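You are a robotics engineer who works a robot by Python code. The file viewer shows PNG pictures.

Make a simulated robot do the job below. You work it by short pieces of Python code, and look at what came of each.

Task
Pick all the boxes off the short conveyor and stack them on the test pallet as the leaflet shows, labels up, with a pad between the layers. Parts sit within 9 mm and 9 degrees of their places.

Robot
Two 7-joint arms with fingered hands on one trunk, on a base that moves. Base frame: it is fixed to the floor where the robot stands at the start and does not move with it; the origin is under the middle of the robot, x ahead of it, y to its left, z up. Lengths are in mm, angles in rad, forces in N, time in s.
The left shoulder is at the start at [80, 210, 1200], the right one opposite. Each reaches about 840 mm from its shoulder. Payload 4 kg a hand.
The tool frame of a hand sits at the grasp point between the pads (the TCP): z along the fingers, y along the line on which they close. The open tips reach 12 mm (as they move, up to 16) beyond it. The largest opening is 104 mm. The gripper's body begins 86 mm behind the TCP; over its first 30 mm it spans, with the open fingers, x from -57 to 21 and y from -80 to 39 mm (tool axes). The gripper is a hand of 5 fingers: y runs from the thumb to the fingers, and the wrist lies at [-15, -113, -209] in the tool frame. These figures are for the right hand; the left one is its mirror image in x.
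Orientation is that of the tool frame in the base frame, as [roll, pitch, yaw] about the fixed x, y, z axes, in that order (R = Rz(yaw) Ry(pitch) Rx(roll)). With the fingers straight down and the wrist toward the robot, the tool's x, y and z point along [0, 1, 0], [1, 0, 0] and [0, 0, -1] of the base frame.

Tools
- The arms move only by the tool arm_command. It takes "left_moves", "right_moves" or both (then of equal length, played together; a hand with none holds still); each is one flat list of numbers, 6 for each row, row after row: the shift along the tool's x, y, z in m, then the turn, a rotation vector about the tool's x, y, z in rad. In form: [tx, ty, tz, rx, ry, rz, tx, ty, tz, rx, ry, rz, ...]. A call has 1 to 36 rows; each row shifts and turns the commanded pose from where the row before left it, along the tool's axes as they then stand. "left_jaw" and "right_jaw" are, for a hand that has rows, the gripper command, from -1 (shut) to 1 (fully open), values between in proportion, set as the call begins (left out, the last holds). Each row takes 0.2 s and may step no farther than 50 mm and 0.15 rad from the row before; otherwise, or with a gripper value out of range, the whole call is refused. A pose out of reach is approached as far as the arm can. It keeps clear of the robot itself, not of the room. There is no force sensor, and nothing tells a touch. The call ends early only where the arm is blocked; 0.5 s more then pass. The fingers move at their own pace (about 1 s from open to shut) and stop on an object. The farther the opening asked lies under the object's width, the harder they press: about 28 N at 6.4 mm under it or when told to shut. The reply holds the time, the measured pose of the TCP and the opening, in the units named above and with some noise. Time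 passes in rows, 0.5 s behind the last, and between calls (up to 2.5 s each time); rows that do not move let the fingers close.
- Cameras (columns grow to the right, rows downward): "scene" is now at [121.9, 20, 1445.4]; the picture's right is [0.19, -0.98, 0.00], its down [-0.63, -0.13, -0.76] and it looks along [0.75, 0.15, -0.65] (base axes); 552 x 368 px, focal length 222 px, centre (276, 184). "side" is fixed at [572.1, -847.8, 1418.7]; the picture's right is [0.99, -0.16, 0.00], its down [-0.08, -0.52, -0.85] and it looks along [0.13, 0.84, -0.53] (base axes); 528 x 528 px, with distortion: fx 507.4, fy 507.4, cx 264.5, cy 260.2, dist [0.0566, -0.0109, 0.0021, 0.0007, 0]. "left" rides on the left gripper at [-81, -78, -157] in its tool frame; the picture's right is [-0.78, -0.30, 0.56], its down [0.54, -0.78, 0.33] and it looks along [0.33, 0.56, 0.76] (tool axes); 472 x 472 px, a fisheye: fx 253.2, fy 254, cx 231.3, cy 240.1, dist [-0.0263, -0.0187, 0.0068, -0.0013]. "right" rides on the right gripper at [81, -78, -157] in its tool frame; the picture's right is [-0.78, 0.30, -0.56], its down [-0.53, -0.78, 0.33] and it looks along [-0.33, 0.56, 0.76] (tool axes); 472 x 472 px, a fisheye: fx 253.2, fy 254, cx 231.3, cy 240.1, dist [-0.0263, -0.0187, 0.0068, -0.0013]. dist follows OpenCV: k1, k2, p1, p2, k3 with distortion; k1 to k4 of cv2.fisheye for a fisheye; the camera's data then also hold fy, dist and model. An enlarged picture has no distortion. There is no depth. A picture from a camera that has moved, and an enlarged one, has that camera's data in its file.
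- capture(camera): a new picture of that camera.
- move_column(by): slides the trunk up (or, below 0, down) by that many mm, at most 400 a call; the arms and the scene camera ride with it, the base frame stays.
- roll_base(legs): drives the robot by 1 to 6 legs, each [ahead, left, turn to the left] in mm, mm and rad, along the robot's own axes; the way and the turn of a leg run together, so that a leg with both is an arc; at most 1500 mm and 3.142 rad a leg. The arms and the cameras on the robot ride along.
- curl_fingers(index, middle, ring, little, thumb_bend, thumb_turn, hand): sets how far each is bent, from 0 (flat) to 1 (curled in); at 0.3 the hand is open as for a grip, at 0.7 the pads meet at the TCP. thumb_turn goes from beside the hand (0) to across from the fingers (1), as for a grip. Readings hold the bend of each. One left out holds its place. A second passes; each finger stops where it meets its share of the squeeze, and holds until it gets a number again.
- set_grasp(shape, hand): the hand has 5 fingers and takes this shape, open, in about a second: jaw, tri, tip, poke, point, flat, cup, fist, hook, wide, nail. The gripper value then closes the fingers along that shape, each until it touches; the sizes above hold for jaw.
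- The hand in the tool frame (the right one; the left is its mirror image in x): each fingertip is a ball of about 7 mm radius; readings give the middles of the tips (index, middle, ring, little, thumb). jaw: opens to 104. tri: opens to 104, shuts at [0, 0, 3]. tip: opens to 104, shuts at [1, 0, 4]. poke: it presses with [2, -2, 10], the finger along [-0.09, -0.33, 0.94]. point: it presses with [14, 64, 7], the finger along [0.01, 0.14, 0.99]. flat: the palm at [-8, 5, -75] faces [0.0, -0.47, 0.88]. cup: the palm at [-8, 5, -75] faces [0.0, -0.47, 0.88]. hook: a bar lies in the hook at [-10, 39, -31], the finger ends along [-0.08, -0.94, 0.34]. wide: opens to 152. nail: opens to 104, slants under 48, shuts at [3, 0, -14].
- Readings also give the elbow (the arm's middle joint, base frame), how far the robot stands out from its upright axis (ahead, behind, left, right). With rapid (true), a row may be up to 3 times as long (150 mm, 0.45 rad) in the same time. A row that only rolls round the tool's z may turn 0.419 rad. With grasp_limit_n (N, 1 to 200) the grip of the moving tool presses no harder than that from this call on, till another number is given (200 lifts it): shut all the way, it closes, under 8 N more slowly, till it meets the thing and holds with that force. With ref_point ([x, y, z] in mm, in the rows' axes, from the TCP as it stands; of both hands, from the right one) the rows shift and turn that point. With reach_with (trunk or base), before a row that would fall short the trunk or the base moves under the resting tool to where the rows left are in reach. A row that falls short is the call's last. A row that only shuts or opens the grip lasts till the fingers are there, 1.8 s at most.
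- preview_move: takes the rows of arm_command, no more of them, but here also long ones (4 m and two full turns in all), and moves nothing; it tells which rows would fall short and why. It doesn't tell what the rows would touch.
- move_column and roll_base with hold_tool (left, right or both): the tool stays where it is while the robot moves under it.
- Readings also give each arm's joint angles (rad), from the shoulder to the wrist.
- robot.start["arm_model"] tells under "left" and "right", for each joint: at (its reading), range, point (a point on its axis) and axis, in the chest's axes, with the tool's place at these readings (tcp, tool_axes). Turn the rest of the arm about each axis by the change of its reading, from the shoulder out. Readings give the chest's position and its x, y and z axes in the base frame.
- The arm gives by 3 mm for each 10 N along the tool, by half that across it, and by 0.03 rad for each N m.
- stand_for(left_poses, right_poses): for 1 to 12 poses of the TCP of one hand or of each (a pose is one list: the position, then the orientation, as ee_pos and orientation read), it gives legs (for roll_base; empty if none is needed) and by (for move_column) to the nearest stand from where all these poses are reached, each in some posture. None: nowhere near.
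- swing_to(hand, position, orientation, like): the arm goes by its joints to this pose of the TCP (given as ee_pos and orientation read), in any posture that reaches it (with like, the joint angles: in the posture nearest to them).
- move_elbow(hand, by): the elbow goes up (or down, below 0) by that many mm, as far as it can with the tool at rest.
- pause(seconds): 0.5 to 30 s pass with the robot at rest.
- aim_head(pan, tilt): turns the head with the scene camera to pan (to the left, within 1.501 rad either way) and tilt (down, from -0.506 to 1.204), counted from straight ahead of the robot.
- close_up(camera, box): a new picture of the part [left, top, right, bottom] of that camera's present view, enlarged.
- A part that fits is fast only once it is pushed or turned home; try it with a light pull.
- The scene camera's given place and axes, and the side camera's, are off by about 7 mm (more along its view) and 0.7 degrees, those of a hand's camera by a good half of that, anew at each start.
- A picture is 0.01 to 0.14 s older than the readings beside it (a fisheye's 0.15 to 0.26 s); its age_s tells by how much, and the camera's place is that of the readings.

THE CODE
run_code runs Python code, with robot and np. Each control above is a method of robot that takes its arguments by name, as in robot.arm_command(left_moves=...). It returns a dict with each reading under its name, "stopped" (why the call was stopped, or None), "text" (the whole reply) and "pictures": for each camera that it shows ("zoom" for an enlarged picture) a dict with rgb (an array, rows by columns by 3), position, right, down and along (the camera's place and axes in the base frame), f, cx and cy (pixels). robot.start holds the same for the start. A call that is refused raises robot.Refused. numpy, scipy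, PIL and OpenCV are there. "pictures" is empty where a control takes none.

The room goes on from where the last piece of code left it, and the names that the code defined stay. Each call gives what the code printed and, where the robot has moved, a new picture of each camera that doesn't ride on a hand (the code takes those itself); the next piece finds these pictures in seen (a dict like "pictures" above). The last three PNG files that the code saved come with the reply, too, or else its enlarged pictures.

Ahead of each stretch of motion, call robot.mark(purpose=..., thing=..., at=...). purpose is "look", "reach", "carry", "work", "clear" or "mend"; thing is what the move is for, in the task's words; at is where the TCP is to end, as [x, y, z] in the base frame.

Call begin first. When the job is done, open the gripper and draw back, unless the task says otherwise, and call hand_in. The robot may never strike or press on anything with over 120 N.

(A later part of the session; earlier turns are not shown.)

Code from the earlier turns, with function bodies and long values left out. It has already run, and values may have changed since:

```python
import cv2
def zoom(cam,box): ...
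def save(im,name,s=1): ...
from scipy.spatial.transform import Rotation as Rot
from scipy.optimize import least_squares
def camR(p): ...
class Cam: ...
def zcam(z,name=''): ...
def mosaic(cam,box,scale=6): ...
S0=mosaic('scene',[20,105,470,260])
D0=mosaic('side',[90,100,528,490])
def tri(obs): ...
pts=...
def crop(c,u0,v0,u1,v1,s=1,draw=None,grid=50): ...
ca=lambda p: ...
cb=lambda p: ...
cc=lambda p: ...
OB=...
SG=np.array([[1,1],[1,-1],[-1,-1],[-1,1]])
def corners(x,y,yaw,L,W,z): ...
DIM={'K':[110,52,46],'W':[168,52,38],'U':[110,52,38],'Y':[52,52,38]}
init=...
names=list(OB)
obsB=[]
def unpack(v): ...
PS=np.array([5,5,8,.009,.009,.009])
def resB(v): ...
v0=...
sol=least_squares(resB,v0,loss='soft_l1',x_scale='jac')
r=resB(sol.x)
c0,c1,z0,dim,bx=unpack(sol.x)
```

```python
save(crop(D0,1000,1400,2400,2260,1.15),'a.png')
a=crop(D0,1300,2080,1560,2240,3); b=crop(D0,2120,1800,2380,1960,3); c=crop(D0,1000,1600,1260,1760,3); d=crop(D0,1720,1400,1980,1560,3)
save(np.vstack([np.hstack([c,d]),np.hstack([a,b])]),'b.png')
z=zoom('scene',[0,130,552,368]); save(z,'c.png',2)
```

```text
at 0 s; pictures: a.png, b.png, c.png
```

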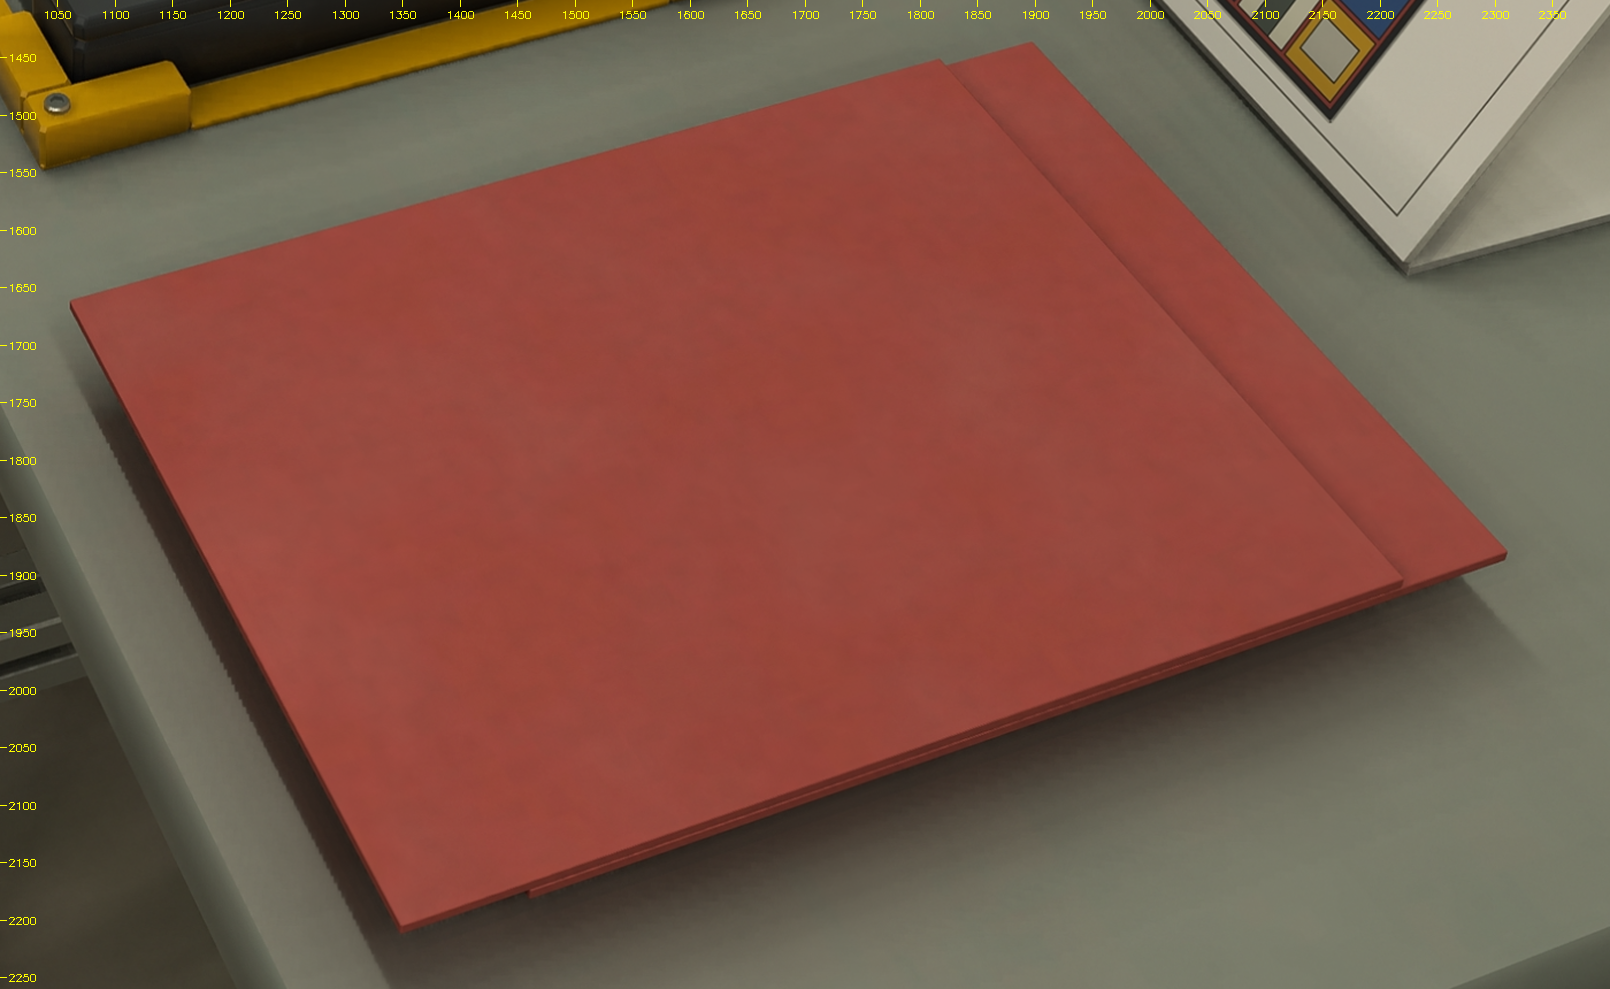

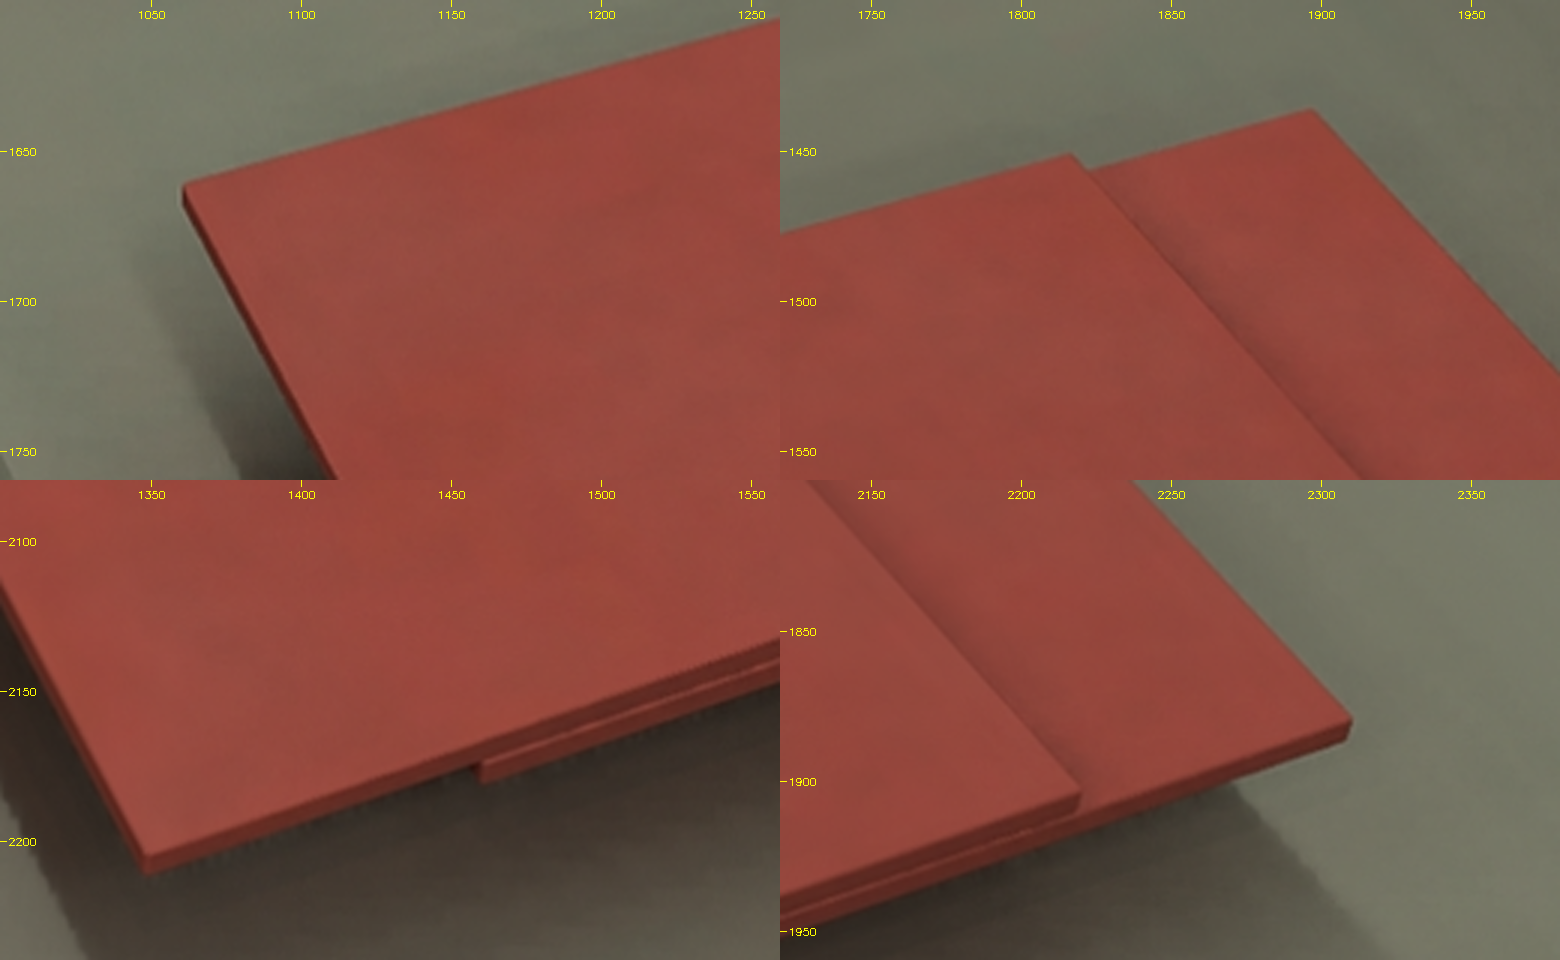

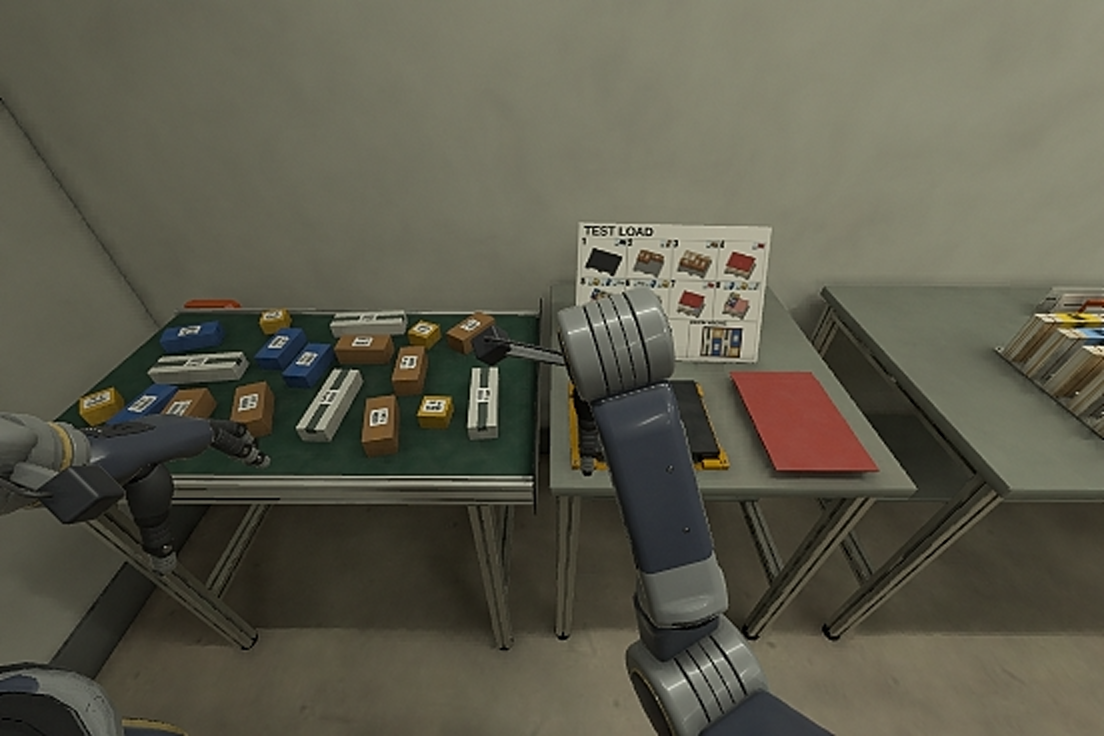

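```python
def Tof(r,h):
    return np.array(r[h+'_ee_pos'],float), Rot.from_euler('xyz',r[h+'_orientation']).as_matrix()
def tipsW(r,h):
    p,R=Tof(r,h); return p+np.array(r[h+'_fingertips'])@R.T
sa=lambda p:(np.array(p,float)+.5)/1.5-.5+[1540,440]
sb=lambda p:(np.array(p,float)+.5)/1.5-.5+[700,860]
sc=lambda p:(np.array(p,float)+.5)/2-.5
q3=lambda p,o:(np.array(p,float)+.5)/3-.5+o
obsB=[o for o in obsB if not ((o[0],o[1],o[2],o[3]) in [('K3',1,0,0),('U4',1,1,1),('Y2',1,2,1)])]
# rect features: name, corner idx (0 FL,1 FR,2 NR,3 NL), cam, uv
obsR=[('scr',3,0,sa((100,471))),('scr',2,0,sa((772,474))),('scr',1,0,sa((644,120))),('scr',3,1,sb((131,243))),('scr',2,1,sb((524,942))),('scr',1,1,sb((1459,701))),
('pad1',3,0,sa((1004,510))),('pad1',2,0,sa((1467,512))),('pad1',1,0,sa((1188,102))),('pad1',0,0,sa((813,102))),('pad2',0,0,sa((793,67))),('pad2',1,0,sa((1159,69))),
('pad1',3,1,q3((183,184),(1000,1600))),('pad1',0,1,q3((1072-780,153),(1720,1400))),('pad2',0,1,q3((1313-780,108),(1720,1400))),('pad1',2,1,q3((146,855-480),(1300,2080))),('pad2',2,1,q3((479,764-480),(1300,2080))),
('pad1',1,1,q3((1081-780,791-480),(2120,1800))),('pad2',1,1,q3((1353-780,718-480),(2120,1800)))]
st=robot.start
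TR=tipsW(st,'right'); TL=tipsW(st,'left')
obsT=[(1,TR[4],sc((236,936))),(1,TR[2],sc((1031,945))),(1,TR[3],sc((1000,868))),(0,TR[4],sa((152,503)))]
def resA(v):
    r=list(resB(v[:79])); w=v[79:].reshape(3,6); rect=dict(zip(['scr','pad1','pad2'],w))
    for k,i,cam,p in obsR: r+=list((S0,D0)[cam].proj(corners(*rect[k])[i])-p)
    for cam,P,p in obsT: r+=list(((S0,D0)[cam].proj(P)-p)/4)
    return np.array(r)
v1=np.r_[sol.x,747,-35,.2,205,265,809, 800,-330,.2,233,177,821, 820,-330,.2,233,177,819]
solA=least_squares(resA,v1,loss='soft_l1',x_scale='jac'); r=resA(solA.x)
c0,c1,z0,dim,bx=unpack(solA.x[:79]); print(c0,c1,z0,dim); print(solA.x[79:].reshape(3,6)); print(r[-46:].reshape(-1,2).T)
for k in names: print(k,bx[k][:2].round(1),np.degrees(bx[k][2]).round(1),end='; ')
print()
for P in TL: print(S0.proj(P))
print(tri([(S0,sa((636,108))),(D0,sb((1402,621)))]),tri([(S0,sa((752,429))),(D0,sb((552,834)))]))
print('table', tri([(S0,sa((790,508))),(D0,sb((508,1030)))]))
```

```text
[ -4.644 -13.131  -0.07   -0.     -0.005  -0.008] [-1.089 -0.839  1.409  0.002  0.     0.004] 800.6012729753403 {'K': array([111.265,  53.275,  43.546]), 'W': array([169.461,  53.096,  34.575]), 'U': array([111.407,  52.834,  34.5  ]), 'Y': array([53.399, 53.026, 34.691])}
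[[ 754.158  -27.854    0.201  209.048  267.633  814.967]
 [ 801.565 -325.006    0.201  235.803  177.947  827.198]
 [ 828.952 -319.323    0.202  236.257  177.951  824.147]]
[[-0.249  0.394 -0.309  0.188 -0.216 -0.171 -0.082  0.01   0.056 -0.085 -0.091 -0.026 -0.054 -0.392 -0.156 -0.046 -0.021  0.267  0.007 -0.243 -1.     0.768
  -0.306]
 [-0.373 -0.203 -0.223  0.19   0.379 -0.235 -0.059 -0.08   0.193 -0.955 -0.262 -0.521  0.082  0.42   0.208 -0.151 -0.06  -0.05   0.095 -0.24   0.189  0.236
  -0.889]]
K1 [627.8 457.6] 24.8; K2 [788.6 474.2] 16.9; K3 [836.  609.5] 101.9; K4 [949.8 390.6] -23.4; K5 [611.8 724.2] 34.1; K6 [568.3 842.9] 17.7; W1 [734.4 288.6] 16.3; W2 [665.4 587.8] 9.1; W3 [938.5 655.5] 106.1; W4 [703.9 934. ] 108.3; U1 [763.8 705. ] 6.0; U2 [804.4 805.1] 7.4; U3 [ 800.9 1042.4] 120.6; U4 [573.  933.5] 3.3; Y1 [684.6 372.5] 9.0; Y2 [923.1 502.6] -11.3; Y3 [899.5 893.1] 29.3; Y4 [ 562.9 1030.6] 50.2; 
[673.889 754.211]
[635.362 746.556]
[589.198 729.894]
[524.926 695.918]
[ 384.3   1059.327]
(array([ 871.567, -130.757,  831.585]), [np.float64(0.1728544026768106), np.float64(0.17285440267693195)]) (array([ 685.678, -168.383,  831.565]), [np.float64(0.3507168217886562), np.float64(0.3507168217888865)])
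table (array([ 673.672, -189.413,  801.58 ]), [np.float64(0.012043562644381759), np.float64(0.01204356264434155)])
at 0 s; pictures: none, as the robot has not moved
```

```python
TH=0.2012
EV=np.array([np.cos(TH),np.sin(TH),0]); EU=np.array([np.sin(TH),-np.cos(TH),0]); EZ=np.array([0,0,1.])
PC=np.array([754.2,-27.9,0])
def W(u,v,z): return PC+EU*u+EV*v+EZ*z
def uvz(P): P=np.asarray(P,float)-PC; return np.stack([P@EU,P@EV,P@EZ],-1)
def ortho(c,u0,u1,v0,v1,z,s=1.0,grid=50):
    U,V=np.meshgrid(u0+(np.arange(int((u1-u0)*s))+.5)/s,v1-(np.arange(int((v1-v0)*s))+.5)/s)
    P=PC+U[...,None]*EU+V[...,None]*EV+z*EZ; uv=c.proj(P).astype(np.float32)
    im=cv2.remap(c.img,uv[...,0],uv[...,1],cv2.INTER_CUBIC)
    if grid:
        for u in range(int(np.ceil(u0/grid))*grid,int(u1),grid):
            x=int((u-u0)*s); cv2.line(im,(x,0),(x,6),(255,255,0),1); cv2.putText(im,str(u),(x-14,18),0,0.35,(255,255,0),1)
        for v in range(int(np.ceil(v0/grid))*grid,int(v1),grid):
            y=int((v1-v)*s); cv2.line(im,(0,y),(6,y),(255,255,0),1); cv2.putText(im,str(v),(8,y+4),0,0.35,(255,255,0),1)
    return im
save(np.vstack([ortho(S0,-1200,500,-250,450,801,0.95),ortho(D0,-1200,500,-250,450,801,0.95)]),'a.png')
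lTL=tri([(S0,np.array((970,23))/.6),(D0,np.array((996,107))/.5)])[0]; lBR=tri([(S0,np.array((1289,273))/.6),(D0,np.array((1112,812))/.5)])[0]
print(uvz(lTL),uvz(lBR))
a=uvz(lTL); b=uvz(lBR); s=4.2
Ls=np.hypot(a[1]-b[1],a[2]-b[2])
U,T=np.meshgrid(np.arange(int((b[0]-a[0])*s))/s+a[0],np.arange(int(Ls*s))/s/Ls)
P=PC+U[...,None]*EU+(a[1]+(b[1]-a[1])*T)[...,None]*EV+(a[2]+(b[2]-a[2])*T)[...,None]*EZ
uv=D0.proj(P).astype(np.float32); leaf=cv2.remap(D0.img,uv[...,0],uv[...,1],cv2.INTER_CUBIC); print(leaf.shape)
save(leaf,'b.png',0.9)
save(leaf[900:1330,1150:1750],'c.png',2.5)
for k in names: print(k,uvz(np.r_[bx[k][:2],0])[:2].round(0),np.degrees(bx[k][2]-TH).round(1),end='; ')
print(uvz([0,0,0]))
print(uvz(D0.onz(sb([(183,199),(901,54),(1402,621),(552,834)]),831.5)))
```

```text
[-118.219  355.633 1064.654] [294.709 188.394 805.775]
(1294, 1734, 3)
K1 [-501.  -27.] 13.2; K2 [-485.  134.] 5.3; K3 [-608.  208.] 90.3; K4 [-371.  275.] -35.0; K5 [-765.   11.] 22.6; K6 [-890.   -8.] 6.1; W1 [-314.   44.] 4.7; W2 [-621.   36.] -2.5; W3 [-633.  317.] 94.6; W4 [-953.  143.] 96.8; U1 [-716.  156.] -5.6; U2 [-806.  216.] -4.1; U3 [-1039.   260.] 109.0; U4 [-978.   15.] -8.3; Y1 [-406.   12.] -2.6; Y2 [-486.  271.] -22.8; Y3 [-873.  326.] 17.8; Y4 [-1075.    24.] 38.7; [-178.06 -733.41    0.  ]
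[[-123.464  -93.906  831.5  ]
 [-123.363   94.476  831.5  ]
 [ 123.984   94.718  831.5  ]
 [ 123.601  -94.822  831.5  ]]
at 0 s; pictures: a.png, b.png, c.png
```

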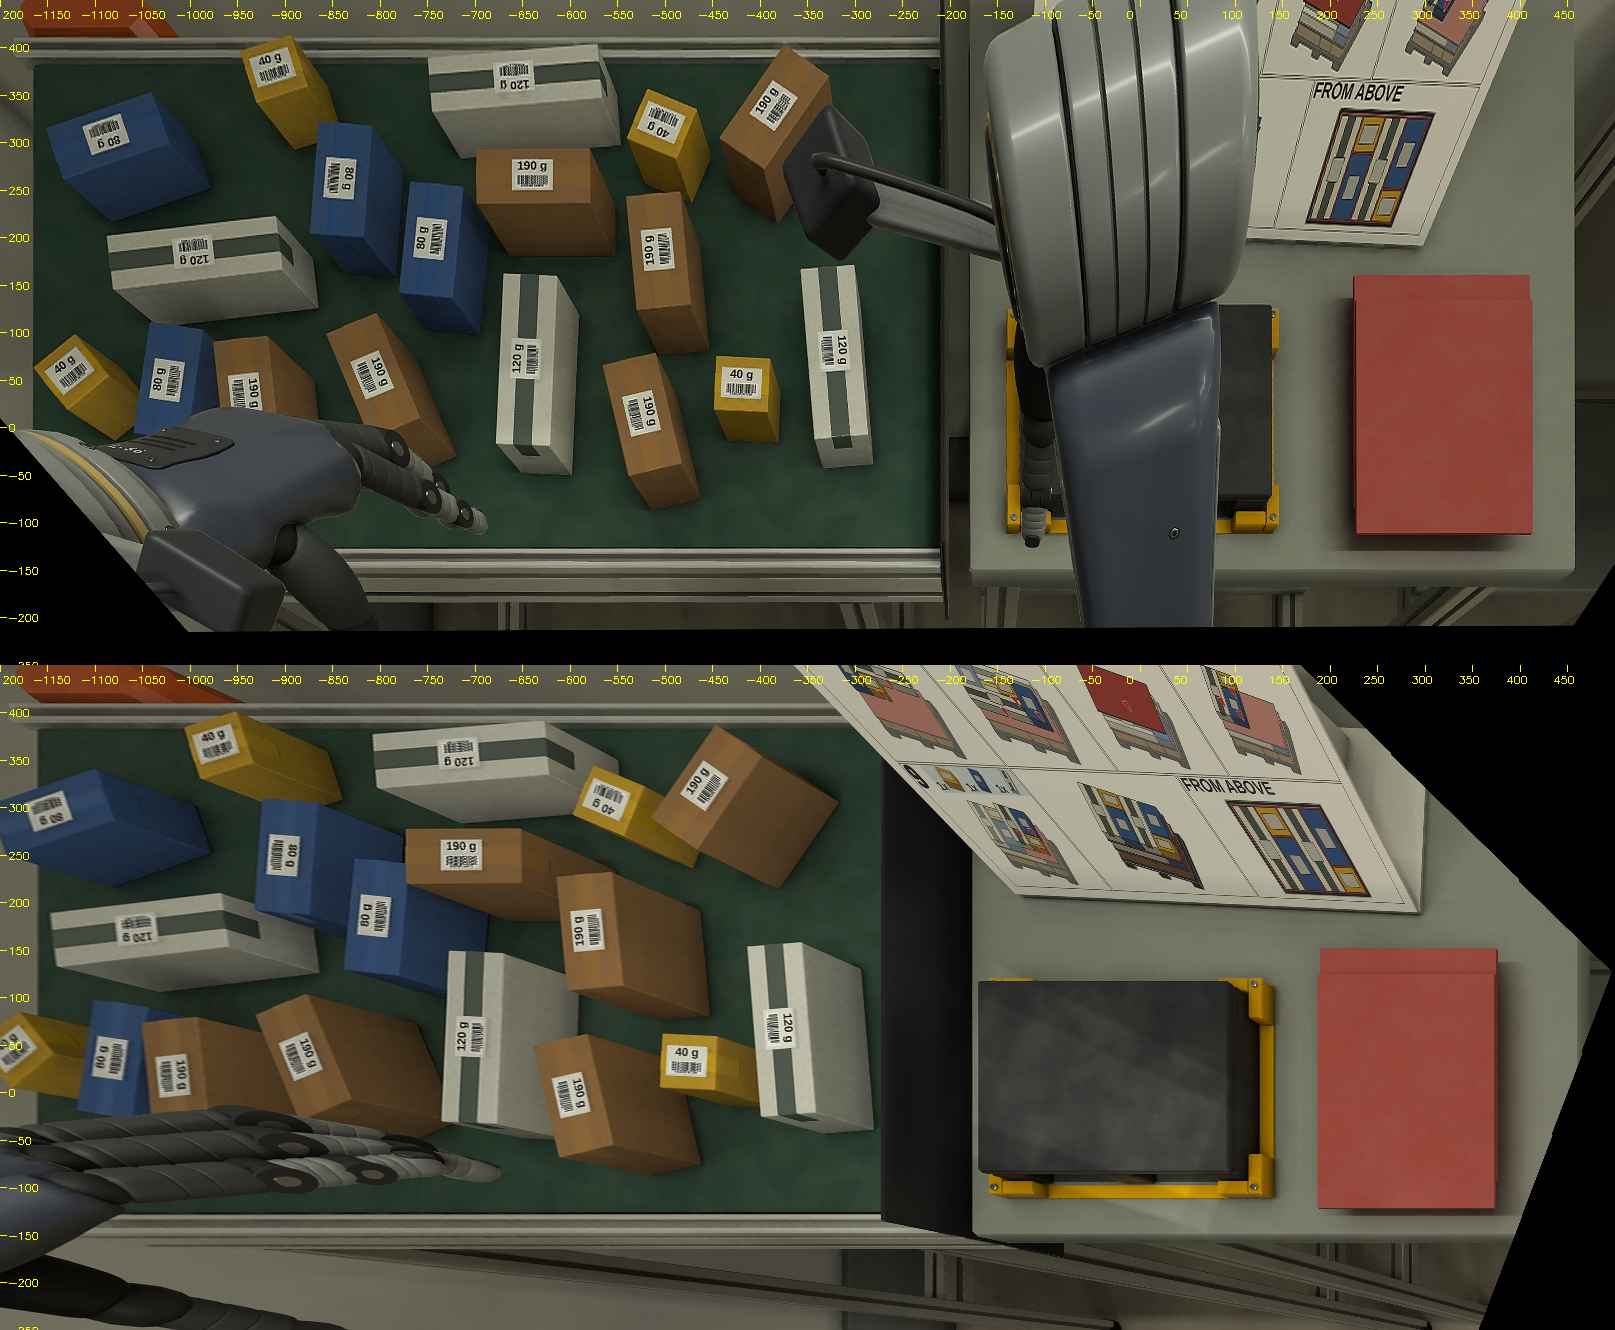

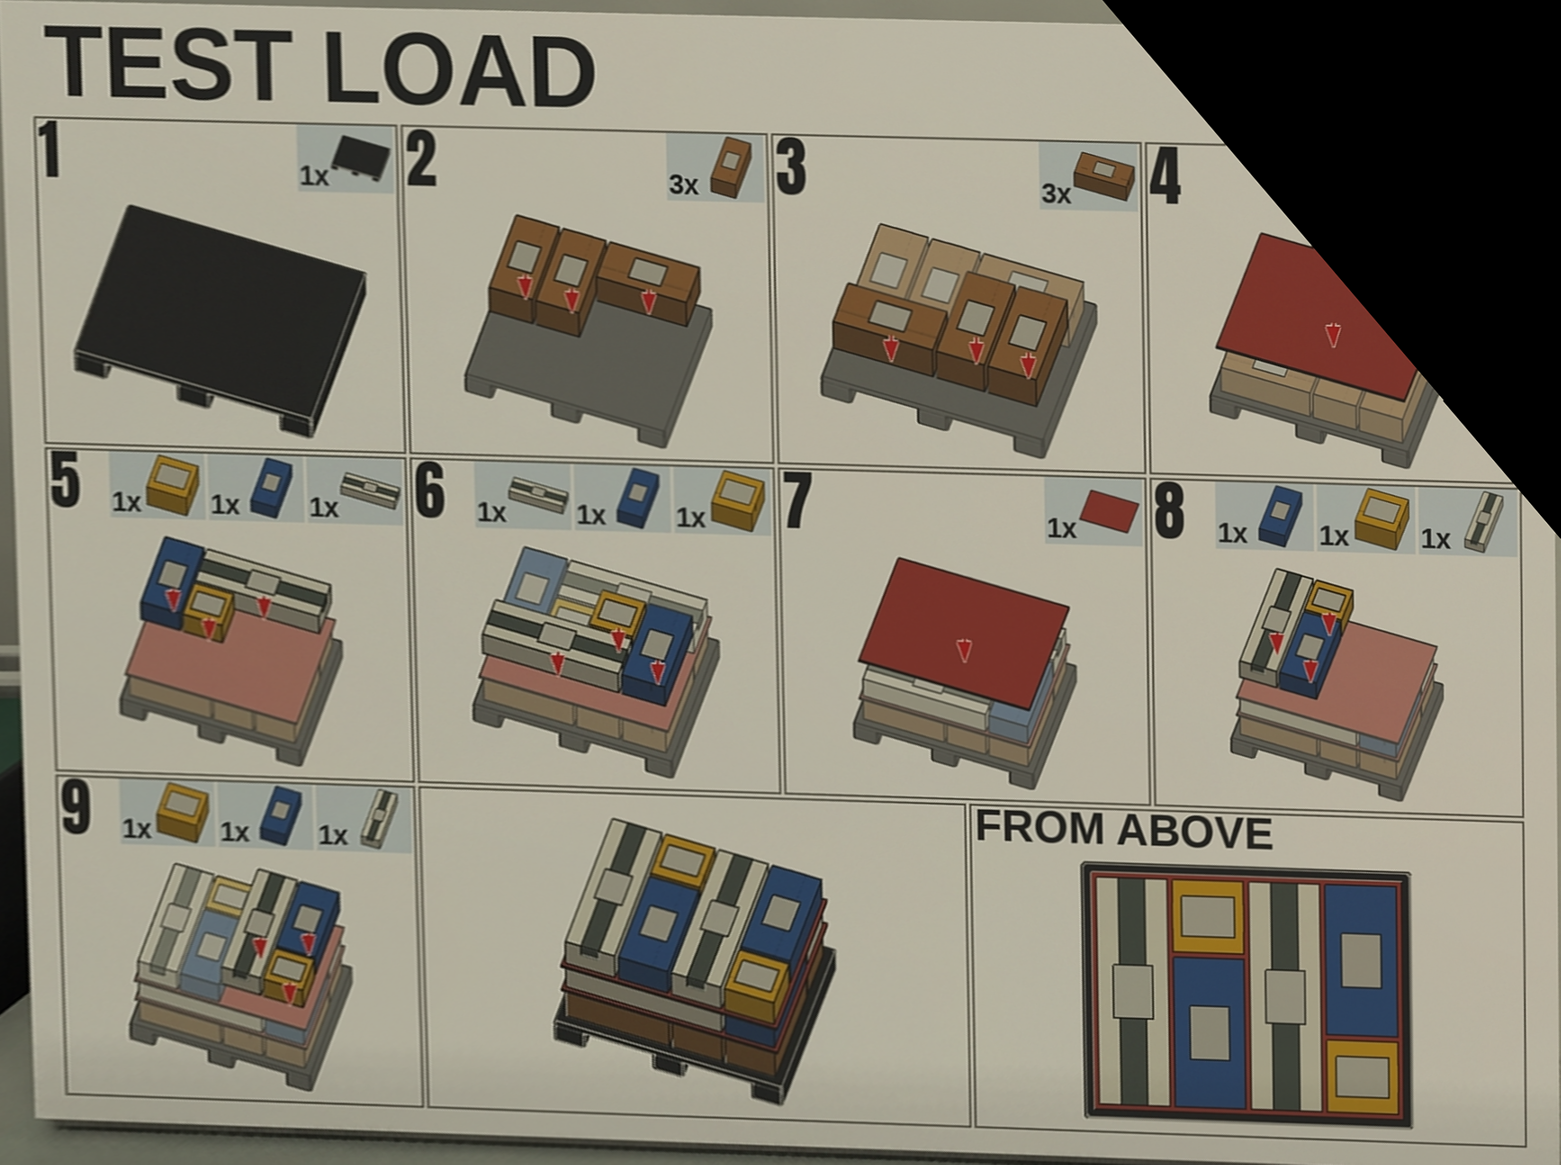

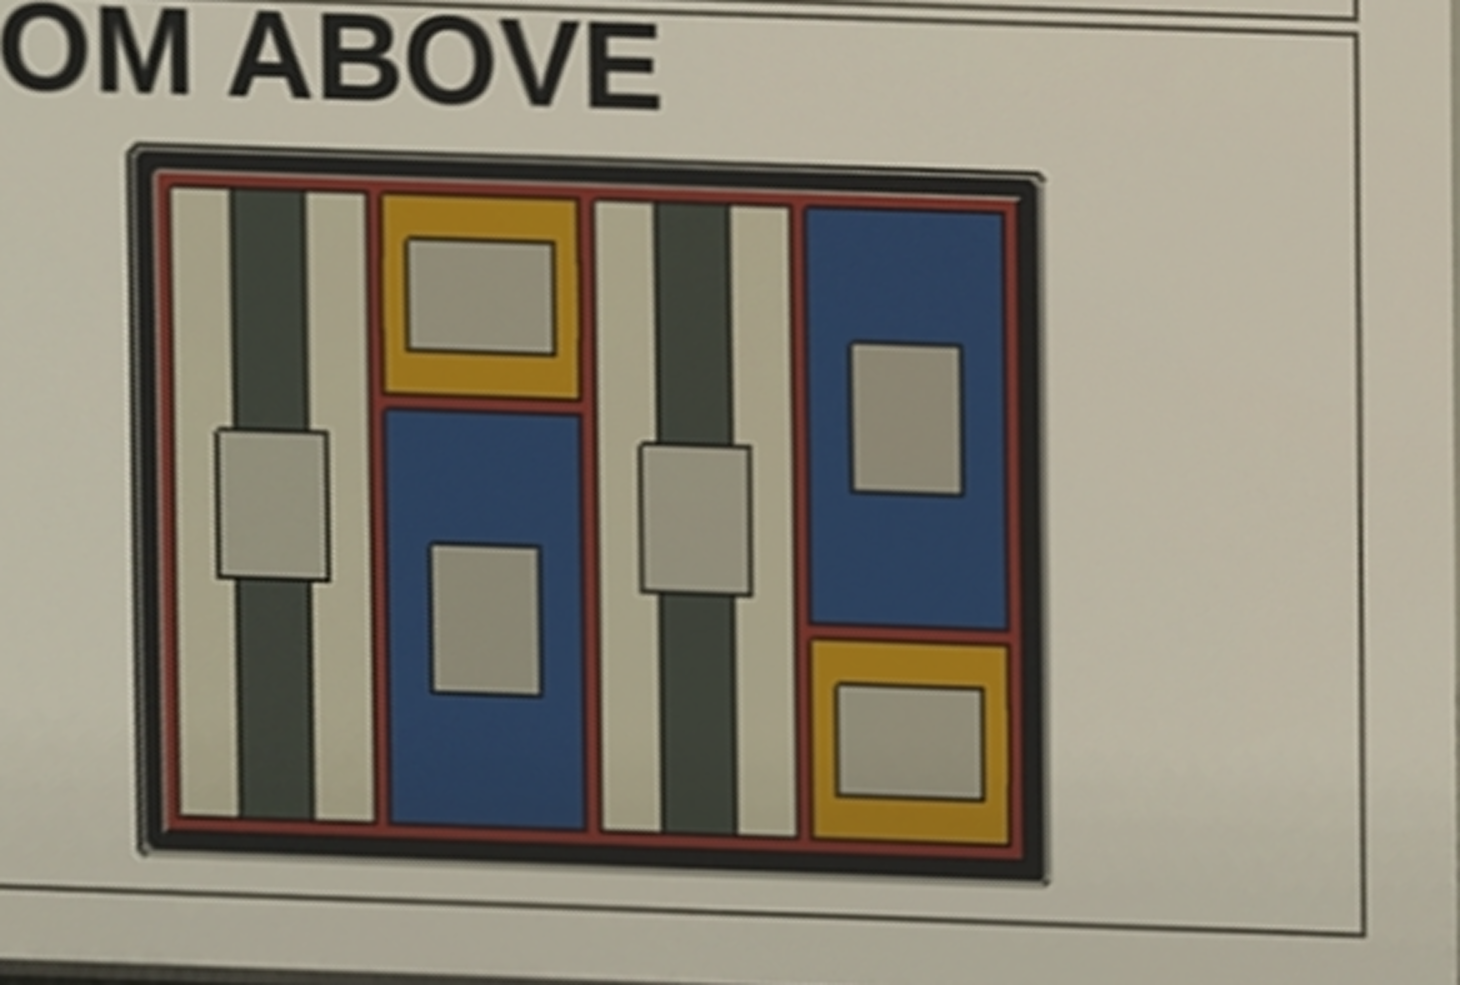

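```python
z=zoom('scene',[60,230,430,368]); Z=zcam(z).corr(c0); save(crop(Z,0,0,552,368,2.5,grid=20),'a.png')
z2=zoom('side',[0,200,328,528]); Z2=zcam(z2).corr(c1); save(crop(Z2,0,0,528,528,2,grid=20),'b.png')
AM=robot.start['arm_model']
def fk(h,q,full=False):
    m=AM[h]; R=np.eye(3); t=np.zeros(3); pts=[]; axs=[]
    for i in range(7):
        p=R@np.array(m['point'][i])+t; a=R@np.array(m['axis'][i]); a/=np.linalg.norm(a); pts.append(p); axs.append(a)
        Ri=Rot.from_rotvec(a*(q[i]-m['at'][i])).as_matrix(); R=Ri@R; t=Ri@(t-p)+p
    P=R@np.array(m['tcp'])+t; Rt=R@np.array(m['tool_axes']).T
    return (P,Rt,np.array(pts),np.array(axs)) if full else (P,Rt)
for h in ('left','right'):
    P,Rt,pts,axs=fk(h,np.zeros(7),True); print(h,P,'\n',Rt,'\n',np.c_[pts,axs])
r=robot.preview_move(left_moves=[-0.2,0.25,0,0,0,0]); print(r)
```

```text
left [  44.087  194.54  -834.891] 
 [[-0.     0.8   -0.601]
 [ 1.     0.001  0.001]
 [ 0.002 -0.601 -0.8  ]] 
 [[  77.8    207.9     70.6     -0.002   -0.002    1.   ]
 [  77.964  208.089    0.6      0.      -1.      -0.002]
 [  78.084  208.237  -89.435   -0.002   -0.002    1.   ]
 [  58.454  208.594 -299.453    0.      -1.      -0.002]
 [  78.615  208.749 -395.355   -0.002   -0.002    1.   ]
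 [  78.984  209.038 -599.398    0.      -1.      -0.002]
 [  79.125  209.227 -669.419   -0.002   -0.002    1.   ]]
right [  44.051 -195.652 -835.486] 
 [[-0.     0.8   -0.6  ]
 [ 1.     0.001  0.001]
 [ 0.002 -0.6   -0.8  ]] 
 [[  77.8   -212.1     69.9      0.002    0.002   -1.   ]
 [  77.973 -212.044   -0.1     -0.      -1.      -0.002]
 [  78.064 -211.896  -90.072    0.002    0.002   -1.   ]
 [  58.444 -211.495 -300.158   -0.      -1.      -0.002]
 [  78.652 -211.39  -396.179    0.002    0.002   -1.   ]
 [  78.971 -211.003 -600.124   -0.      -1.      -0.002]
 [  79.043 -210.893 -670.084    0.002    0.002   -1.   ]]
{'stopped': None, 'text': 'left hand would fall short: row 1 (row 1: joint 1, 2 at its end (1 is at the shoulder); short by 173.0 mm and 0.0 rad; another posture of the arm reaches the last pose; with reach_with the robot looks for a place from which the rows are in reach)\nleft fingertips at the last pose, as now bent (base frame): [[611.0, 193.0, 1063.0], [612.0, 210.0, 1062.0], [613.0, 227.0, 1066.0], [610.0, 242.0, 1085.0], [494.0, 199.0, 1064.0]]', 'left hand would fall short': 'row 1 (row 1: joint 1, 2 at its end (1 is at the shoulder); short by 173.0 mm and 0.0 rad; another posture of the arm reaches the last pose; with reach_with the robot looks for a place from which the rows are in reach)', 'left fingertips at the last pose, as now bent (base frame)': [[611.0, 193.0, 1063.0], [612.0, 210.0, 1062.0], [613.0, 227.0, 1066.0], [610.0, 242.0, 1085.0], [494.0, 199.0, 1064.0]], 'pictures': {}}
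at 0 s; pictures: scene, side, a.png, b.png
```

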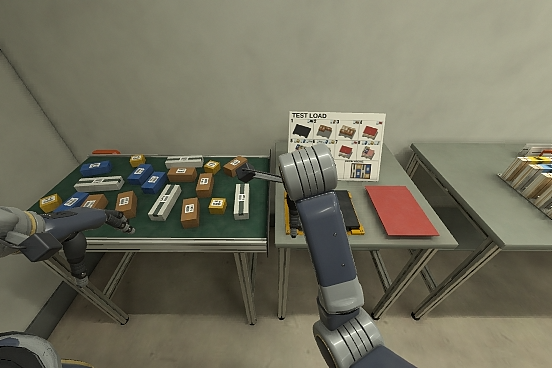

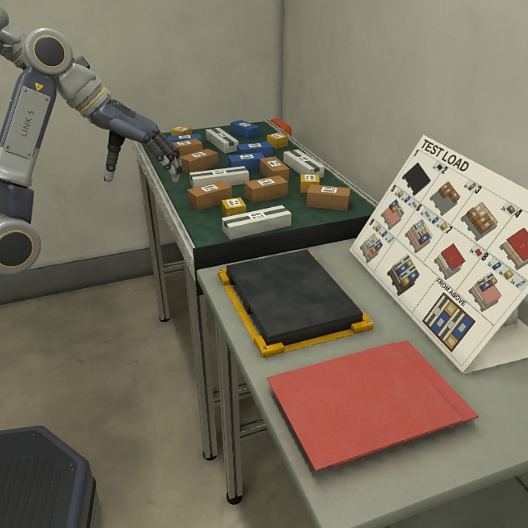

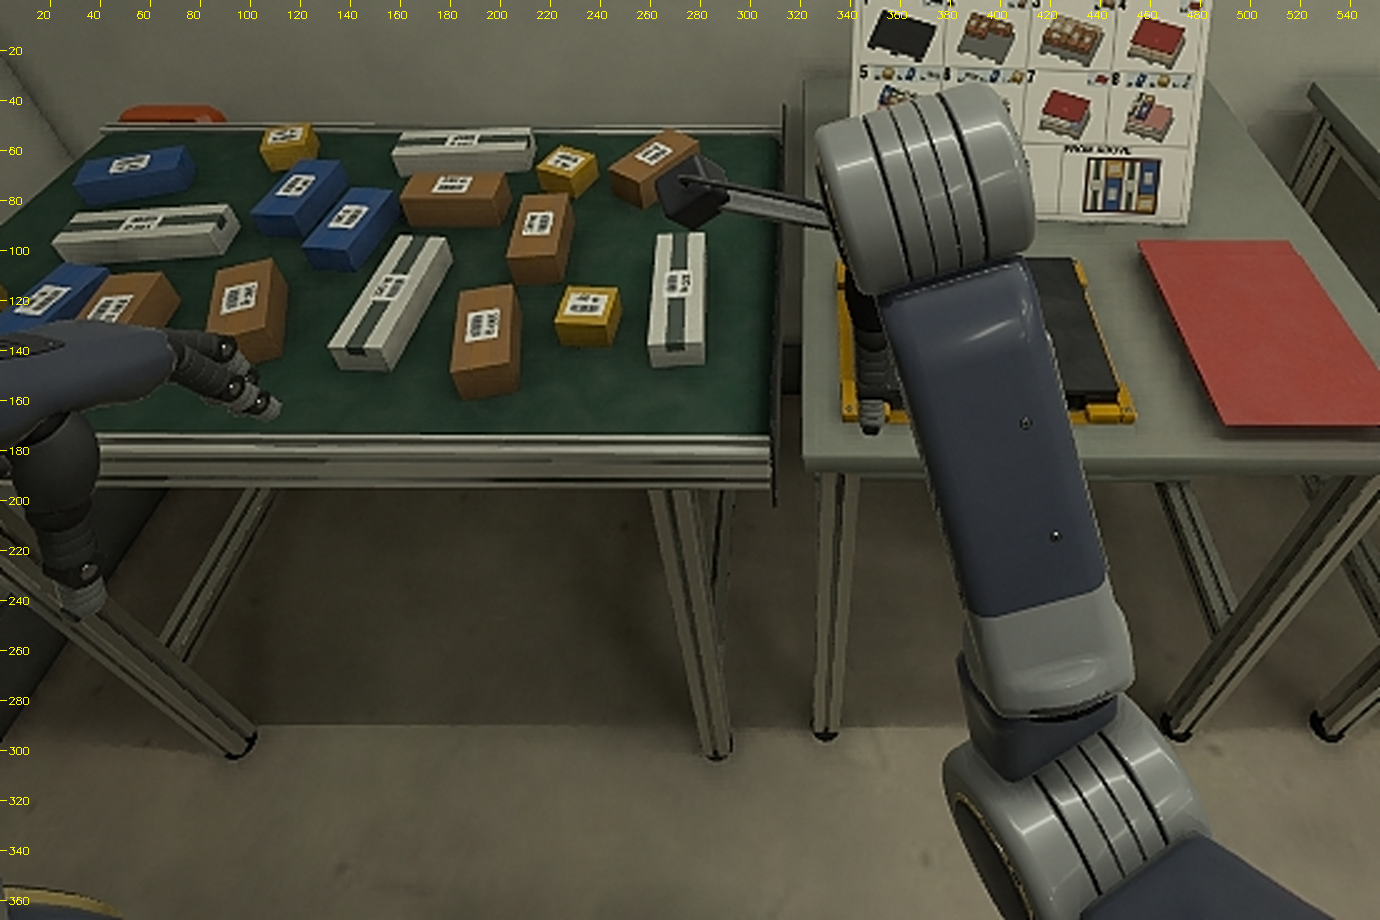

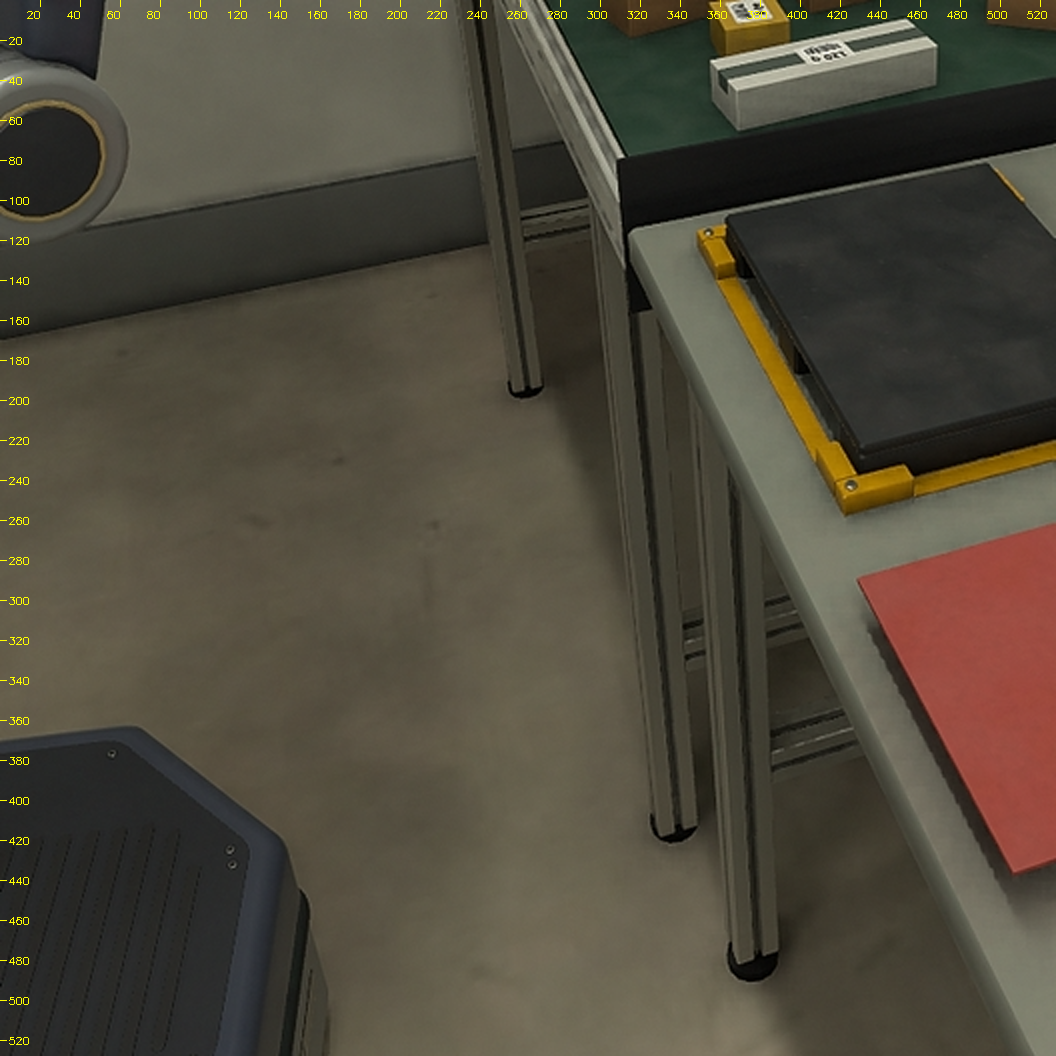

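```python
for p in [(239,745),(717,750),(826,733),(1174,732),(1328,730)]: print('leg',uvz(Z.onz(np.array(p)/2.5,5)).round(0))
for p in [(525,389),(673,830),(752,965)]: print('legside',uvz(Z2.onz(np.array(p)/2,5)).round(0))
print('wall',uvz(Z2.onz(np.array([(0,338),(487,243)])/2,0)).round(0))
for zz in (150,200,250,300): print(zz,Z2.onz(np.array([(0,740),(138,727),(283,842),(240,1056)])/2,zz).round(0)[:,:2].tolist())
print('endplate',uvz(tri([(Z,np.array((775,415))/2.5),(Z2,np.array((617,159))/2)])[0]), uvz(tri([(S0,np.array((889,463))/.6),(Z2,np.array((617,159))/2)])[0]))
RNG=np.array(AM['left']['range'])
def Rtool(hd,pitch=0,roll=0):
    # hd: heading of tool y in deg from +v (CCW); pitch: tool z leans forward (toward heading), roll about tool y
    a=TH+np.radians(hd); y=np.array([np.cos(a),np.sin(a),0]); z=np.array([0,0,-1.]); x=np.cross(y,z)
    R=np.c_[x,y,z]
    return R@Rot.from_rotvec([-np.radians(pitch),0,0]).as_matrix()@Rot.from_rotvec([0,np.radians(roll),0]).as_matrix()
WOFF={'left':np.array([15,-113,-209.]),'right':np.array([-15,-113,-209.])}
for h in ('left','right'):
    P,Rt,pts,axs=fk(h,np.zeros(7),True); WOFF[h]=Rt.T@(pts[5]-P); print(h,WOFF[h])
RZ0={h:fk(h,np.zeros(7))[1] for h in ('left','right')}
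def Rz(a): c,s=np.cos(a),np.sin(a); return np.array([[c,-s,0],[s,c,0],[0,0,1]])
def Ry(a): c,s=np.cos(a),np.sin(a); return np.array([[c,0,s],[0,1,0],[-s,0,c]])
def ikall(h,P,R,n=72):
    # P,R in chest frame. returns array of (q7, elbow3, swivel)
    sg=1 if h=='left' else -1
    S=np.array([78,208. if h=='left' else -212.,0]); Wp=P+R@WOFF[h]; d=Wp-S; D=np.linalg.norm(d)
    l=np.hypot(300,20); off=np.arctan2(20,300)
    if D>2*l-1 or D<100: return np.zeros((0,11))
    b=2*np.arccos(D/2/l); q4=b+2*off if False else None
    out=[]
    # elbow lies 20 mm behind the line at q4=0, so the link bend is q4+2*off
    q4=b-2*off
    e=d/D; 
    n1=np.array([0,0,-1.])-e*(-e[2]); n1/=np.linalg.norm(n1); n2=np.cross(e,n1)
    for sw in np.linspace(-np.pi,np.pi,n,endpoint=False):
        m=n1*np.cos(sw)+n2*np.sin(sw); E=S+d/2+m*l*np.sin(b/2)
        ax=np.cross(E-S,Wp-E); ax/=np.linalg.norm(ax)   # joint 4 axis (-y of the upper arm)
        ua=Rot.from_rotvec(ax*off).apply((E-S)/l)       # upper arm axis (-z)
        Ru=np.c_[np.cross(-ax,-ua),-ax,-ua]
        for br in (1,-1):
            q2=br*np.arccos(np.clip(Ru[2,2],-1,1)); a1=np.arctan2(-br*Ru[1,2],-br*Ru[0,2])
            M=(Rz(a1)@Ry(-q2)).T@Ru; a3=np.arctan2(M[1,0],M[0,0])
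            Rf=Ru@Ry(-q4); N=Rf.T@R@RZ0[h].T
            for bw in (1,-1):
                q6=bw*np.arccos(np.clip(N[2,2],-1,1)); a5=np.arctan2(-bw*N[1,2],-bw*N[0,2])
                M=(Rz(a5)@Ry(-q6)).T@N; a7=np.arctan2(M[1,0],M[0,0])
                out.append([sg*a1,q2,sg*a3,q4,sg*a5,q6,sg*a7,*E,sw])
    return np.array(out)
for h in ('left','right'):
    q=np.array(robot.start[h+'_joint angles']); P,R=fk(h,q); o=ikall(h,P,R,360); i=np.abs(o[:,:7]-q).sum(1).argmin(); print(q,o[i])
```

```text
leg [-1058.  -135.     5.]
leg [-310. -139.    5.]
leg [-140. -115.    5.]
leg [ 413. -111.    5.]
leg [ 660. -108.    5.]
legside [-1051.  -132.     5.]
legside [-298. -134.    5.]
legside [-130. -105.    5.]
wall [[-1443.  -810.     0.]
 [-1438.  -115.     0.]]
150 [[-61.0, 331.0], [66.0, 326.0], [220.0, 170.0], [211.0, -28.0]]
200 [[-36.0, 285.0], [86.0, 280.0], [234.0, 130.0], [225.0, -60.0]]
250 [[-11.0, 238.0], [106.0, 233.0], [247.0, 90.0], [239.0, -92.0]]
300 [[14.0, 192.0], [126.0, 187.0], [261.0, 50.0], [254.0, -125.0]]
endplate [-202.272 -144.109  846.152] [-205.533 -144.429  843.226]
left [  14.899 -113.494 -209.242]
right [ -14.969 -113.398 -209.208]
[-1.23  -1.161  2.227  2.18   1.485 -1.684  0.089] [  -1.23    -1.166    2.23     2.179    1.49    -1.684    0.091  -27.364  458.06  -129.493    0.873]
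[-0.637  0.949 -0.063  1.609 -0.377 -2.007  0.429] [  -0.637    0.951   -0.063    1.609   -0.377   -2.009    0.429  265.773  -74.722 -190.515   -0.052]
at 0 s; pictures: none, as the robot has not moved
```

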